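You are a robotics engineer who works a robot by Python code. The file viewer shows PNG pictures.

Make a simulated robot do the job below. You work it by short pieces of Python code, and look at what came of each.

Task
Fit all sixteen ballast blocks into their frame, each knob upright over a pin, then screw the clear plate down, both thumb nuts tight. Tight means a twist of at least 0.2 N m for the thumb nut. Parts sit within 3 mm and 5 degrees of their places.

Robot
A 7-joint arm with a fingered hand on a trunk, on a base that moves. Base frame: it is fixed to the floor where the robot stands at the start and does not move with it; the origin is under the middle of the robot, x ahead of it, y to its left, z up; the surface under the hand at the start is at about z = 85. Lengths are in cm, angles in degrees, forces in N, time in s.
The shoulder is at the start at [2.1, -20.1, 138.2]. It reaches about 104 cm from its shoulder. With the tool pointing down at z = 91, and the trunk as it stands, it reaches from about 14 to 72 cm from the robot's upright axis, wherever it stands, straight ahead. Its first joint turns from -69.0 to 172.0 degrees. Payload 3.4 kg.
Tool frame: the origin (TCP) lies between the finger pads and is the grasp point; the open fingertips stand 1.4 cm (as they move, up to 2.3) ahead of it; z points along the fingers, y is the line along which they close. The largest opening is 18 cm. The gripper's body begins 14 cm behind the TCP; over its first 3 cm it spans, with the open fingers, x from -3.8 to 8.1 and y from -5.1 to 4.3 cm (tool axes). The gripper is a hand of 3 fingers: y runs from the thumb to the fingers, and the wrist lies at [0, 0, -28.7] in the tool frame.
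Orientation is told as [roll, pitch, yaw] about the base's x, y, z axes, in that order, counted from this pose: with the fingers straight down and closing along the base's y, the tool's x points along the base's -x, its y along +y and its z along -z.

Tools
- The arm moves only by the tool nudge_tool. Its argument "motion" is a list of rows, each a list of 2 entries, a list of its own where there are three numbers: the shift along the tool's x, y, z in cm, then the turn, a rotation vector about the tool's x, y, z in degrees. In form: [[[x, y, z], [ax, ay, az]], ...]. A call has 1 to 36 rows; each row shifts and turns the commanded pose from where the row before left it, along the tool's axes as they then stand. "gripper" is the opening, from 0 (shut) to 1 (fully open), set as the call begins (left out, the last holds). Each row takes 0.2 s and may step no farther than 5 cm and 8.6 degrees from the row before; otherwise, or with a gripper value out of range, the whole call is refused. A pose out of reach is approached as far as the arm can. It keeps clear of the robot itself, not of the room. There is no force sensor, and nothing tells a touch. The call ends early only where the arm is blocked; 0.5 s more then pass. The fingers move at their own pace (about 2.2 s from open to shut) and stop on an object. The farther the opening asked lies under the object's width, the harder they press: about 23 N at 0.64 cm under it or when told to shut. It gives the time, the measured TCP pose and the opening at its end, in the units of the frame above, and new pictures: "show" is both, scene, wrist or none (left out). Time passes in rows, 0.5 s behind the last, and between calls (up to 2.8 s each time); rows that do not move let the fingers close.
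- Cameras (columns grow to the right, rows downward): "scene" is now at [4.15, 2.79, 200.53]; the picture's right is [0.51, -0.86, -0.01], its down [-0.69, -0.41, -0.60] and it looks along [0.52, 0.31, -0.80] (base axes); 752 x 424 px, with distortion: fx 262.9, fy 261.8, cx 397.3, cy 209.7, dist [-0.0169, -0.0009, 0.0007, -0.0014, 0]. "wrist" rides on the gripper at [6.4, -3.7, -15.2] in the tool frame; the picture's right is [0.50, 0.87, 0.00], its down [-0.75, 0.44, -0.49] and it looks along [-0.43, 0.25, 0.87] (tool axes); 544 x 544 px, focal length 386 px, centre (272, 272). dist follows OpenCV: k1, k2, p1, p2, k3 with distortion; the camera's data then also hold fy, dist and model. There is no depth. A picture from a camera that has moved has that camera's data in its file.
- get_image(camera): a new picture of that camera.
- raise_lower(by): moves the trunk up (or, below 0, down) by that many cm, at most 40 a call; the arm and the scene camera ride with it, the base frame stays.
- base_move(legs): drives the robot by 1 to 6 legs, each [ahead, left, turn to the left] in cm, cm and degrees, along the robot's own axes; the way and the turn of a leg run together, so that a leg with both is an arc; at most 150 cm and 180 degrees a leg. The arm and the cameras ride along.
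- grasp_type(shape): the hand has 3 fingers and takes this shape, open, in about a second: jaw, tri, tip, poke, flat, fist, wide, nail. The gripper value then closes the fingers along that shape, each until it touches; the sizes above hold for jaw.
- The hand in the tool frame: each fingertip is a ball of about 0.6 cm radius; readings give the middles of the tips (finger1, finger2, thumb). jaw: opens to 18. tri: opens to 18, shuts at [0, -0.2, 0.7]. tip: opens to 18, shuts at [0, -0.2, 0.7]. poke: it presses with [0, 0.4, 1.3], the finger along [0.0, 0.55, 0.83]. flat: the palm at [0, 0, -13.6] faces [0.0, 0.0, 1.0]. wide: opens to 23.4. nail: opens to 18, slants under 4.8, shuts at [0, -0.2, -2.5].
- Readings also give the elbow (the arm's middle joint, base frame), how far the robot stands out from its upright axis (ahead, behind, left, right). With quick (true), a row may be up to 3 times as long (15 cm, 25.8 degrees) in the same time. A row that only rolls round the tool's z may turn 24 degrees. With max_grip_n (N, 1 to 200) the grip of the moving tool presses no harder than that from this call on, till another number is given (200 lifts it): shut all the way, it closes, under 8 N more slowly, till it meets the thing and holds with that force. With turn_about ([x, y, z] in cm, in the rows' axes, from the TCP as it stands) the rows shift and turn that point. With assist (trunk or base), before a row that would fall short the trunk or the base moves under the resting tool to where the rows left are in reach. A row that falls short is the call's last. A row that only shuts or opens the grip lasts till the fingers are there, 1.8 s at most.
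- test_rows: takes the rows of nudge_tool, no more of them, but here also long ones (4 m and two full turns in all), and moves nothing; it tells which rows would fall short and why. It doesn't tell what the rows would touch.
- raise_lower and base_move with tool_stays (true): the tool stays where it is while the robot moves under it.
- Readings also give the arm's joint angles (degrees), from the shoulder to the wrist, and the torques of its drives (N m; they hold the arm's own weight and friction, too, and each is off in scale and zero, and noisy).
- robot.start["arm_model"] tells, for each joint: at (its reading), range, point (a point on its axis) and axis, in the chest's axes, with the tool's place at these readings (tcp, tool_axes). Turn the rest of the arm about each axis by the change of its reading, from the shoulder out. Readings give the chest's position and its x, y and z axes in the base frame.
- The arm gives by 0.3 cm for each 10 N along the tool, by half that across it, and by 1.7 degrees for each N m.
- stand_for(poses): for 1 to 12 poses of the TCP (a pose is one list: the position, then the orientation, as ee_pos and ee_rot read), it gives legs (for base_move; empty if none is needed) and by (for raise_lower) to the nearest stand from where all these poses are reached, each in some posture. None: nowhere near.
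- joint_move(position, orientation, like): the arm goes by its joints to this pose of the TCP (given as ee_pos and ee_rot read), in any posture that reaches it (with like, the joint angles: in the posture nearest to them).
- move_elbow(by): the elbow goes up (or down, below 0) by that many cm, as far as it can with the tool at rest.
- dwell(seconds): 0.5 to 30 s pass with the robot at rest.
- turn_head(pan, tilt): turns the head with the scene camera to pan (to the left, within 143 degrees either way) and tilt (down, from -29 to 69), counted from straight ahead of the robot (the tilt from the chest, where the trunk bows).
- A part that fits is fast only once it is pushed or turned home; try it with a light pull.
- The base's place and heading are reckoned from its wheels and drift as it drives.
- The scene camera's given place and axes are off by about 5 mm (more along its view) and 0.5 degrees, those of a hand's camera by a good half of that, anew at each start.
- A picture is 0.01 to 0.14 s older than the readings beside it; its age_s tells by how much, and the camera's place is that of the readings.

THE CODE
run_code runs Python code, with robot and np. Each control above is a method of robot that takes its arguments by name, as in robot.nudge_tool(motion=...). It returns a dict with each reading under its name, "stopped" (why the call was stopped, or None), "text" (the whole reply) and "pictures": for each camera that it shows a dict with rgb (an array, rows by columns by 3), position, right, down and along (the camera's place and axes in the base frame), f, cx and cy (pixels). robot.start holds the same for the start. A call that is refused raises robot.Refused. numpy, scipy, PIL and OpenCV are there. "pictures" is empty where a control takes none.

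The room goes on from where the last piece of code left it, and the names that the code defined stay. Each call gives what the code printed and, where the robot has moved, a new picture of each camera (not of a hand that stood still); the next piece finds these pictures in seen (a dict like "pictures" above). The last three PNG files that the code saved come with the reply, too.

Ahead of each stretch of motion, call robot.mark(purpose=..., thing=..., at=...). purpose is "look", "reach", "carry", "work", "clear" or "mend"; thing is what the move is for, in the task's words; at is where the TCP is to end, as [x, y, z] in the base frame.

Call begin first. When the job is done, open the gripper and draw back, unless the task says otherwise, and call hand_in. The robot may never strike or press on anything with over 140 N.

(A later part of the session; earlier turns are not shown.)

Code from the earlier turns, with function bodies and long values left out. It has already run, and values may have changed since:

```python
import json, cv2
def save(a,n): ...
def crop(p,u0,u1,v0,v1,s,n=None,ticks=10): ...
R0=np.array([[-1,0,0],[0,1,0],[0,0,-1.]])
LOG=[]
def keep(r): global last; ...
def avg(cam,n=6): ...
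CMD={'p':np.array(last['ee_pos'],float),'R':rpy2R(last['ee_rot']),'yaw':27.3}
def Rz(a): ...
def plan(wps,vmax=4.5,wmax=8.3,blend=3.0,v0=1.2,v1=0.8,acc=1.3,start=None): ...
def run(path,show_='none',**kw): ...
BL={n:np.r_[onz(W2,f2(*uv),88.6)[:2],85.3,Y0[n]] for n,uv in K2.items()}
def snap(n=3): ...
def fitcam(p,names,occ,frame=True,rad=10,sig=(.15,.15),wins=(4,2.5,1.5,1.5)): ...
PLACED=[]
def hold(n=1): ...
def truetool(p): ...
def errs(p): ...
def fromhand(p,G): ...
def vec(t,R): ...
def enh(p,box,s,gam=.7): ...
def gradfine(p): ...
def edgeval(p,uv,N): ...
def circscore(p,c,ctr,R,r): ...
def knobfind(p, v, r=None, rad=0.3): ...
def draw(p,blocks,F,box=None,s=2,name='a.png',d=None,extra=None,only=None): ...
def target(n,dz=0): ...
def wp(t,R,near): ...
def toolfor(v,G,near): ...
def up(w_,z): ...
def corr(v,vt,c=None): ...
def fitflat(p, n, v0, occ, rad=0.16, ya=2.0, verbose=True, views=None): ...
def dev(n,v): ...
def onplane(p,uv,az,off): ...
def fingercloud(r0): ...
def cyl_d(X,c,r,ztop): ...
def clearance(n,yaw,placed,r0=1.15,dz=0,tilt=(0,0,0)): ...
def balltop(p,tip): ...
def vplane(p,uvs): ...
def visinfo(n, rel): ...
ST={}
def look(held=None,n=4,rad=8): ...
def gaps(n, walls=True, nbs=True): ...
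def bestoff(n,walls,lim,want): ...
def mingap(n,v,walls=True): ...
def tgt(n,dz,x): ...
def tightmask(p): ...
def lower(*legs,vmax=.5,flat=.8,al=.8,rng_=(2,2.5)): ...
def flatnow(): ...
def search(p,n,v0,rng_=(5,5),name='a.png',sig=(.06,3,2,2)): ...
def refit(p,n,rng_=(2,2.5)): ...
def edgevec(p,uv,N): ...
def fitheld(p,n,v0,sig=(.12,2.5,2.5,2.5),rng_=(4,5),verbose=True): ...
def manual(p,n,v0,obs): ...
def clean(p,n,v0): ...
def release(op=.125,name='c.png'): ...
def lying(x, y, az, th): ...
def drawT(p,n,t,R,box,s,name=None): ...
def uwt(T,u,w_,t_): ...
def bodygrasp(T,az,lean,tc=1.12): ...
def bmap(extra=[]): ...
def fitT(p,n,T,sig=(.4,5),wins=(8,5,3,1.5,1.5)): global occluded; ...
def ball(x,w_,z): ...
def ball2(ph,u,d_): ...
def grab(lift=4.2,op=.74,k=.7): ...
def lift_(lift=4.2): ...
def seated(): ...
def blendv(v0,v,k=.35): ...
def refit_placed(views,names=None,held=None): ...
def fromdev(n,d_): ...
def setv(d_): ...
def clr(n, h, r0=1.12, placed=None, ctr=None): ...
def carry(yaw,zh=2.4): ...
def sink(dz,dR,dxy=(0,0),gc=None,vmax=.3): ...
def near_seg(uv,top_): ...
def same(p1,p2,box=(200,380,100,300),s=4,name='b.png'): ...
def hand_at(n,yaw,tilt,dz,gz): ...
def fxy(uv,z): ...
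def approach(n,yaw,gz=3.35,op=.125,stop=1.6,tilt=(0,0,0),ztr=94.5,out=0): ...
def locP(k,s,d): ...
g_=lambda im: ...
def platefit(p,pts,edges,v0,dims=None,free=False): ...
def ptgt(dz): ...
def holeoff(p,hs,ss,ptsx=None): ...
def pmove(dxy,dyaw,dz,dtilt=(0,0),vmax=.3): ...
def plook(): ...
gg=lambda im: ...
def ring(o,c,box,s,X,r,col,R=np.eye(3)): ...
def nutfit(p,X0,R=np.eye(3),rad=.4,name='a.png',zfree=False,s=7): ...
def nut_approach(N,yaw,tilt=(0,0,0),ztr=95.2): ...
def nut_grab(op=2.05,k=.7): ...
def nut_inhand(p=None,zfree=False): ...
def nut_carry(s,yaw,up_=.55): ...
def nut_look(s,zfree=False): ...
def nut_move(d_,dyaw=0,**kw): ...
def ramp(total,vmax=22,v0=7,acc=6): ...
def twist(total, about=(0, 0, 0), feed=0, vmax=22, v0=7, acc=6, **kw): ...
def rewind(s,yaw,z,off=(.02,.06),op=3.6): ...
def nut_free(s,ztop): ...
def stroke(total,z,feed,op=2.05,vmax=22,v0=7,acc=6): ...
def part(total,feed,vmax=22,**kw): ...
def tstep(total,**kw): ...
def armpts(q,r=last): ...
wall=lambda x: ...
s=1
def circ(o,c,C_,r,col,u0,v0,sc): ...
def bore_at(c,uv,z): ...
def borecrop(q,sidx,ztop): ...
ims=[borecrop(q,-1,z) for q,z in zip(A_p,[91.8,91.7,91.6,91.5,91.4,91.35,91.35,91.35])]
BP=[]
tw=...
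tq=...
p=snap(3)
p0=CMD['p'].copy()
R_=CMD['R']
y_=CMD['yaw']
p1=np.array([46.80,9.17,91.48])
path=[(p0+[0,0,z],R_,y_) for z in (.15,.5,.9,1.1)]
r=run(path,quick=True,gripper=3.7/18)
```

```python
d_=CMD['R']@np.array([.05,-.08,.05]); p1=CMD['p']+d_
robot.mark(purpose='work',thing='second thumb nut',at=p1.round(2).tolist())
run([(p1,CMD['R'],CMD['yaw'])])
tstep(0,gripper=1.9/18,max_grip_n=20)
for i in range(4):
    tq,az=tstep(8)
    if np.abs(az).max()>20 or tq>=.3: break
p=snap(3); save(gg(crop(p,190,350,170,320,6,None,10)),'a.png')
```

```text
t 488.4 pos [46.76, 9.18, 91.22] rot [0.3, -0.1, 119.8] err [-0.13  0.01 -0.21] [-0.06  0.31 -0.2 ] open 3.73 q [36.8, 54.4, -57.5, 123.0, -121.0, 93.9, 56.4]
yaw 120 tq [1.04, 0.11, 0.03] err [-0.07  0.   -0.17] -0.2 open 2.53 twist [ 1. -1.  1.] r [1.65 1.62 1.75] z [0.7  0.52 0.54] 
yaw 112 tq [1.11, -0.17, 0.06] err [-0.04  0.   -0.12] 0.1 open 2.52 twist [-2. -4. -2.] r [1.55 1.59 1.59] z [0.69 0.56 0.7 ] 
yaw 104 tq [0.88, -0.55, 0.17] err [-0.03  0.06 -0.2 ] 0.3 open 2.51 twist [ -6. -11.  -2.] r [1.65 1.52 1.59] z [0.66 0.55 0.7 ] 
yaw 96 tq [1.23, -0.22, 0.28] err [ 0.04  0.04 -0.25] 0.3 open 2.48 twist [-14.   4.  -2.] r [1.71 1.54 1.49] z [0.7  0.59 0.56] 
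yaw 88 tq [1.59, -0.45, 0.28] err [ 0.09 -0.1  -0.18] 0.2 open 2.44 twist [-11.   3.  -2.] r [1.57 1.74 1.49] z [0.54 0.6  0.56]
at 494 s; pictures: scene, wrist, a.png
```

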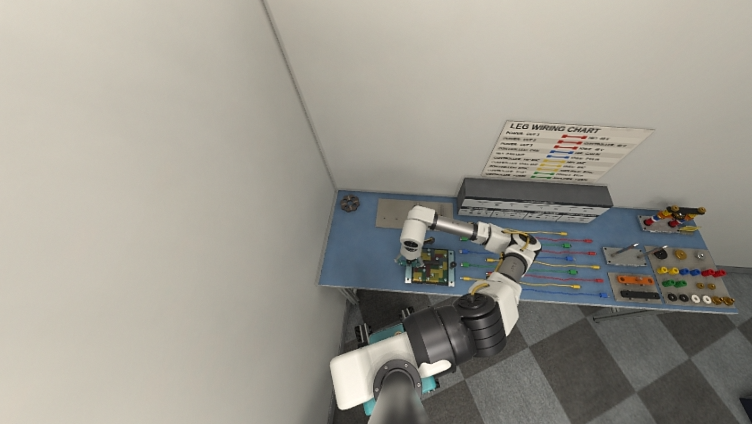

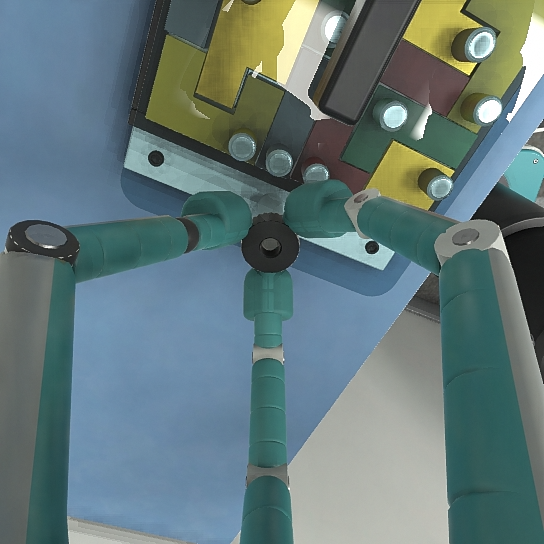

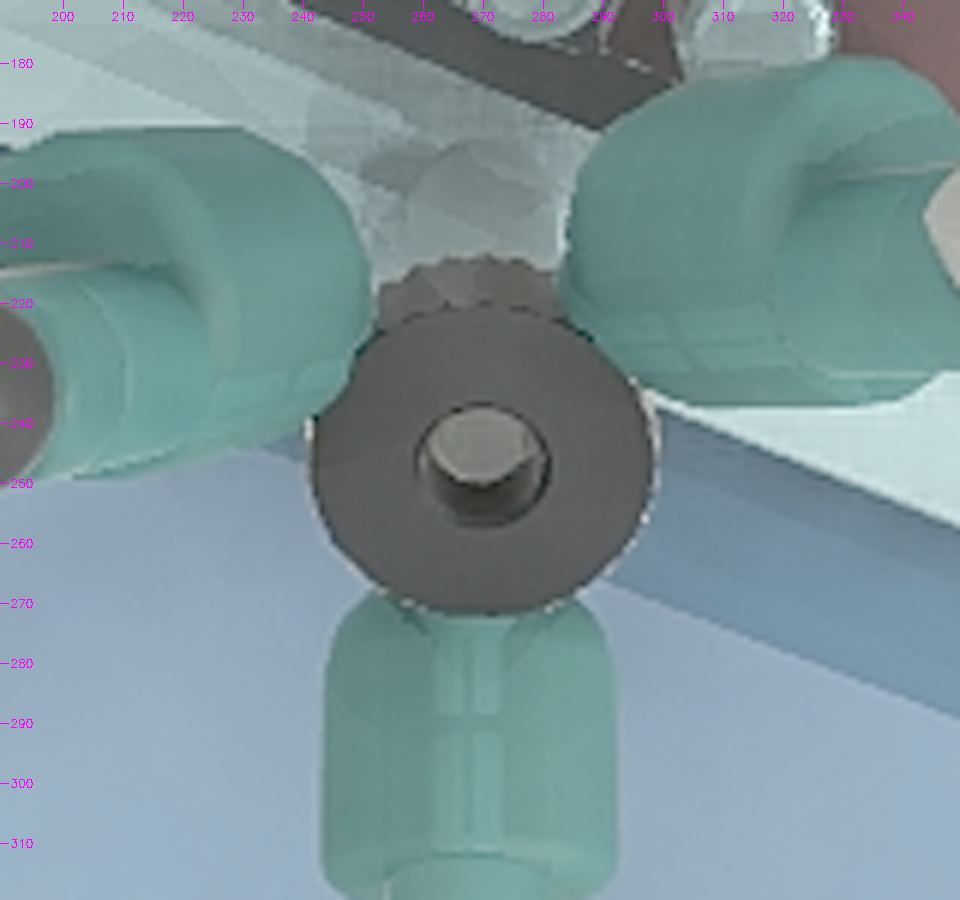

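```python
for i in range(2):
    r=robot.dwell(seconds=.5); print(r['joint torques'],r['ee_rot'],r['opening'])
free=[r['joint torques'][6] for r in LOG if 'joint torques' in r and r['opening']>3 and r['time_s']>300]
print('free hand',np.mean(free).round(3),np.std(free).round(3),len(free))
allr=[r['joint torques'][6] for r in LOG if 'joint torques' in r and r['time_s']<330]
print('earlier',np.mean(allr).round(3),np.std(allr).round(3),len(allr))
```

```text
[13.7, 4.88, 7.63, 6.31, 1.69, -0.65, 0.3] [0.4, 0.0, 88.2] 2.47
[13.63, 4.57, 7.33, 6.41, 1.77, -0.77, 0.28] [0.4, 0.0, 88.2] 2.46
free hand 0.01 0.032 24
earlier 0.016 0.034 172
at 495 s; pictures: scene, wrist
```

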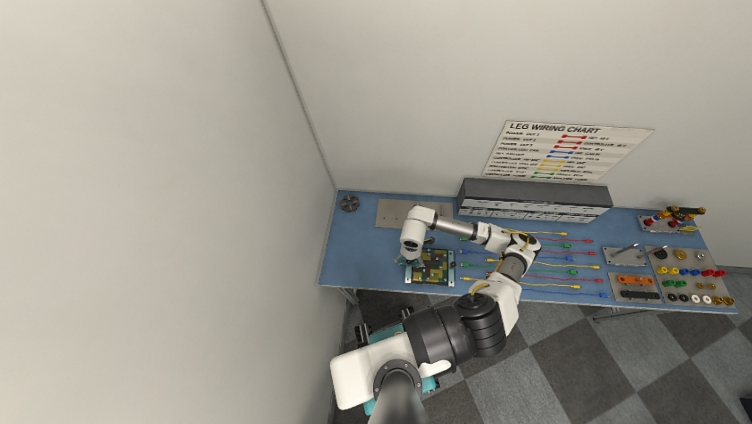

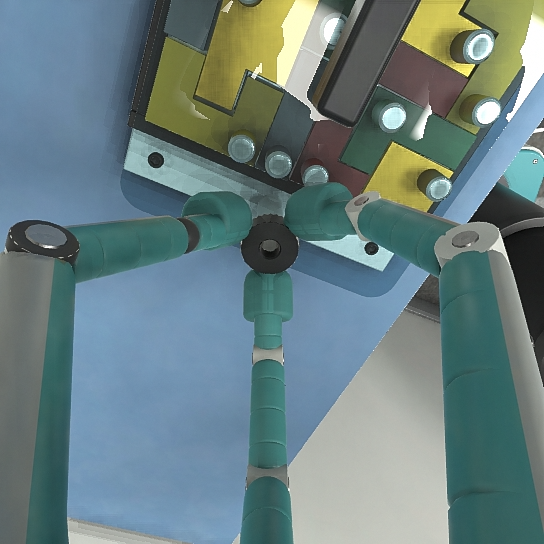

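```python
robot.mark(purpose='clear',thing='second thumb nut',at=[50,-5,106])
p0=CMD['p'].copy()
run(hold()+[(p0+[0,0,z],CMD['R'],CMD['yaw']) for z in (.8,2.4)],gripper=4/18,max_grip_n=200); print(last['joint torques'])
c=wp(CMD['p'],CMD['R'],CMD['yaw'])
run(plan([up(c,98),(np.array([50.,-5,106]),c[1],np.zeros(3))],v0=1.6),gripper=.8)
p=snap(6); save(gg(crop(p,90,450,40,400,3,None,0)),'a.png')
s_=avg('scene',6); save(cv2.resize(s_['rgb'][150:330,300:752],None,fx=3.4,fy=3.4,interpolation=cv2.INTER_CUBIC),'b.png')
```

```text
t 497.6 pos [46.98, 9.36, 93.66] rot [0.4, -0.3, 87.8] err [ 0.09  0.19 -0.17] [ 0.31  0.39 -0.2 ] open 3.97 q [35.8, 53.8, -52.3, 124.9, -119.3, 98.2, 88.2]
[12.07, 6.72, 6.09, 4.08, 0.69, -0.16, 0.01]
t 499.6 pos [49.86, -4.98, 105.81] rot [0.1, 0.1, 87.8] err [-0.14  0.02 -0.19] [-0.1  0.1 -0.2] open 14.46 q [34.1, 87.0, -38.5, 132.6, -95.0, 88.7, 74.0]
at 500 s; pictures: scene, wrist, a.png, b.png
```

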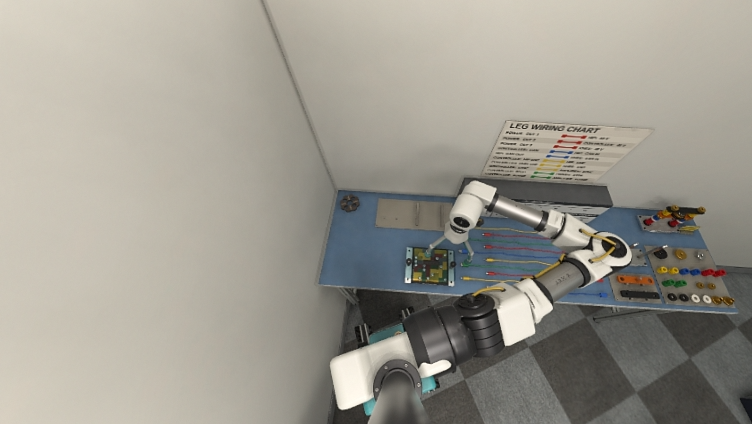

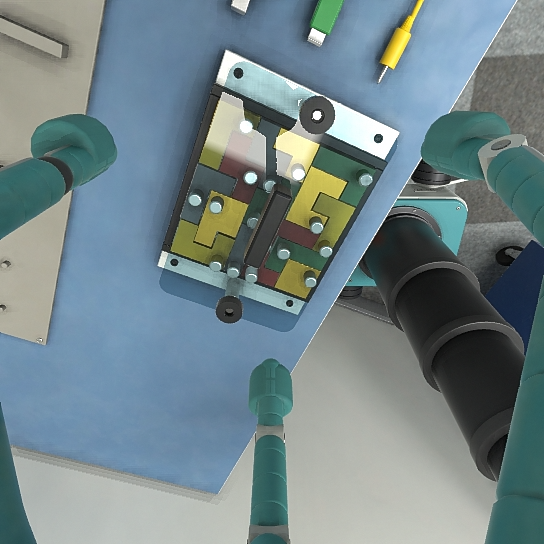

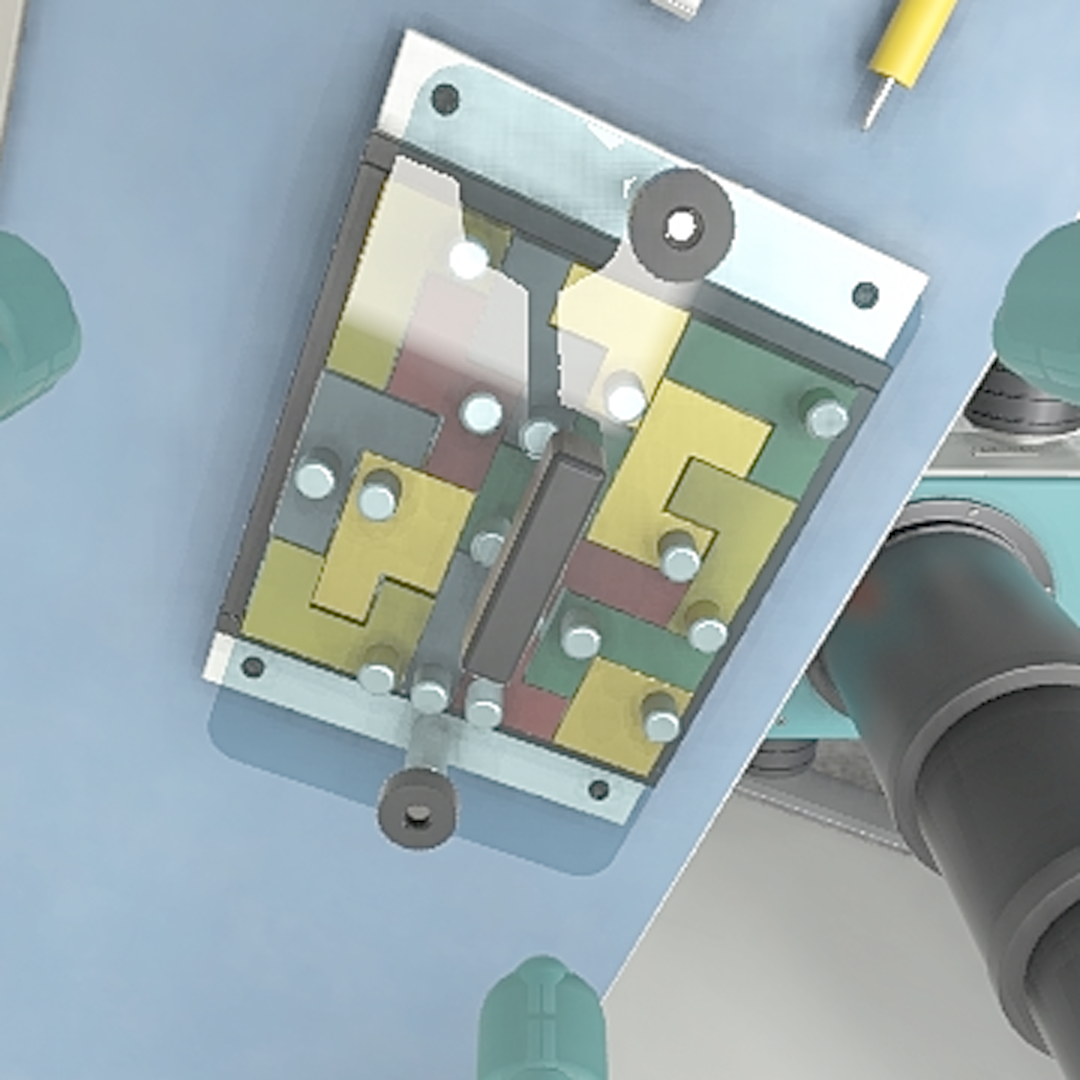

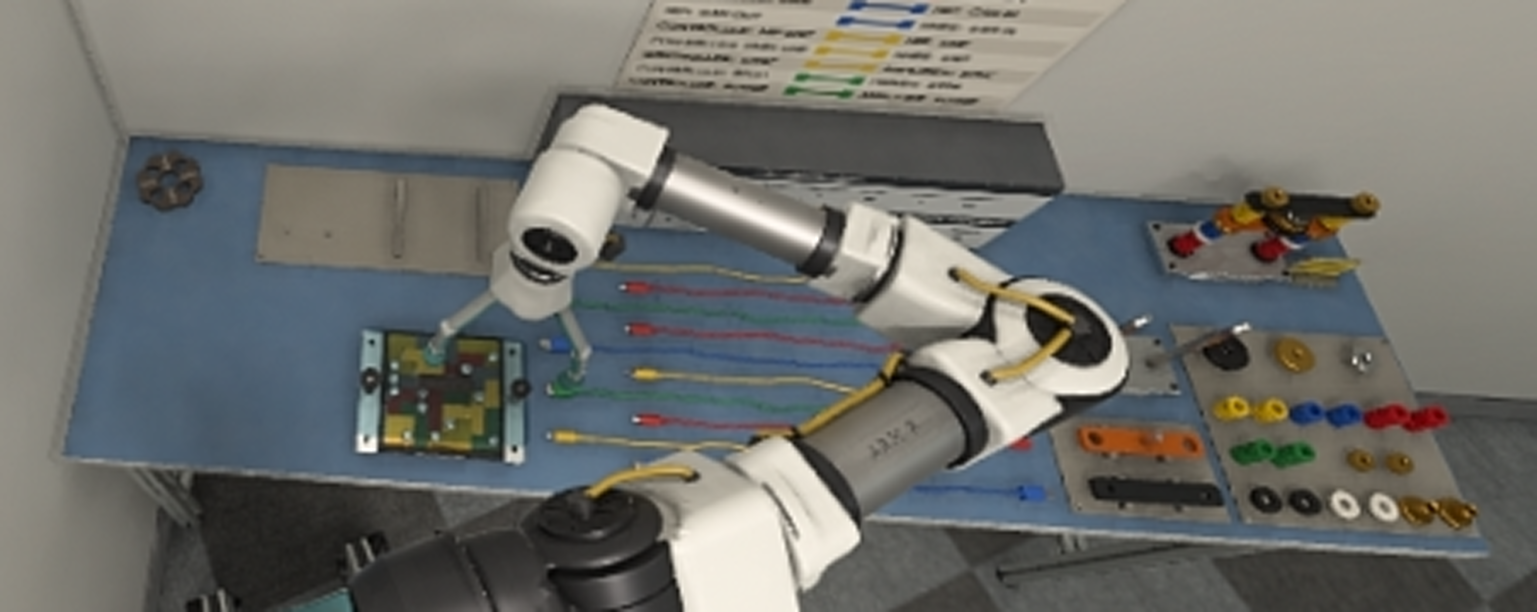

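Request:
hand_in()

```text
Handed in.
```

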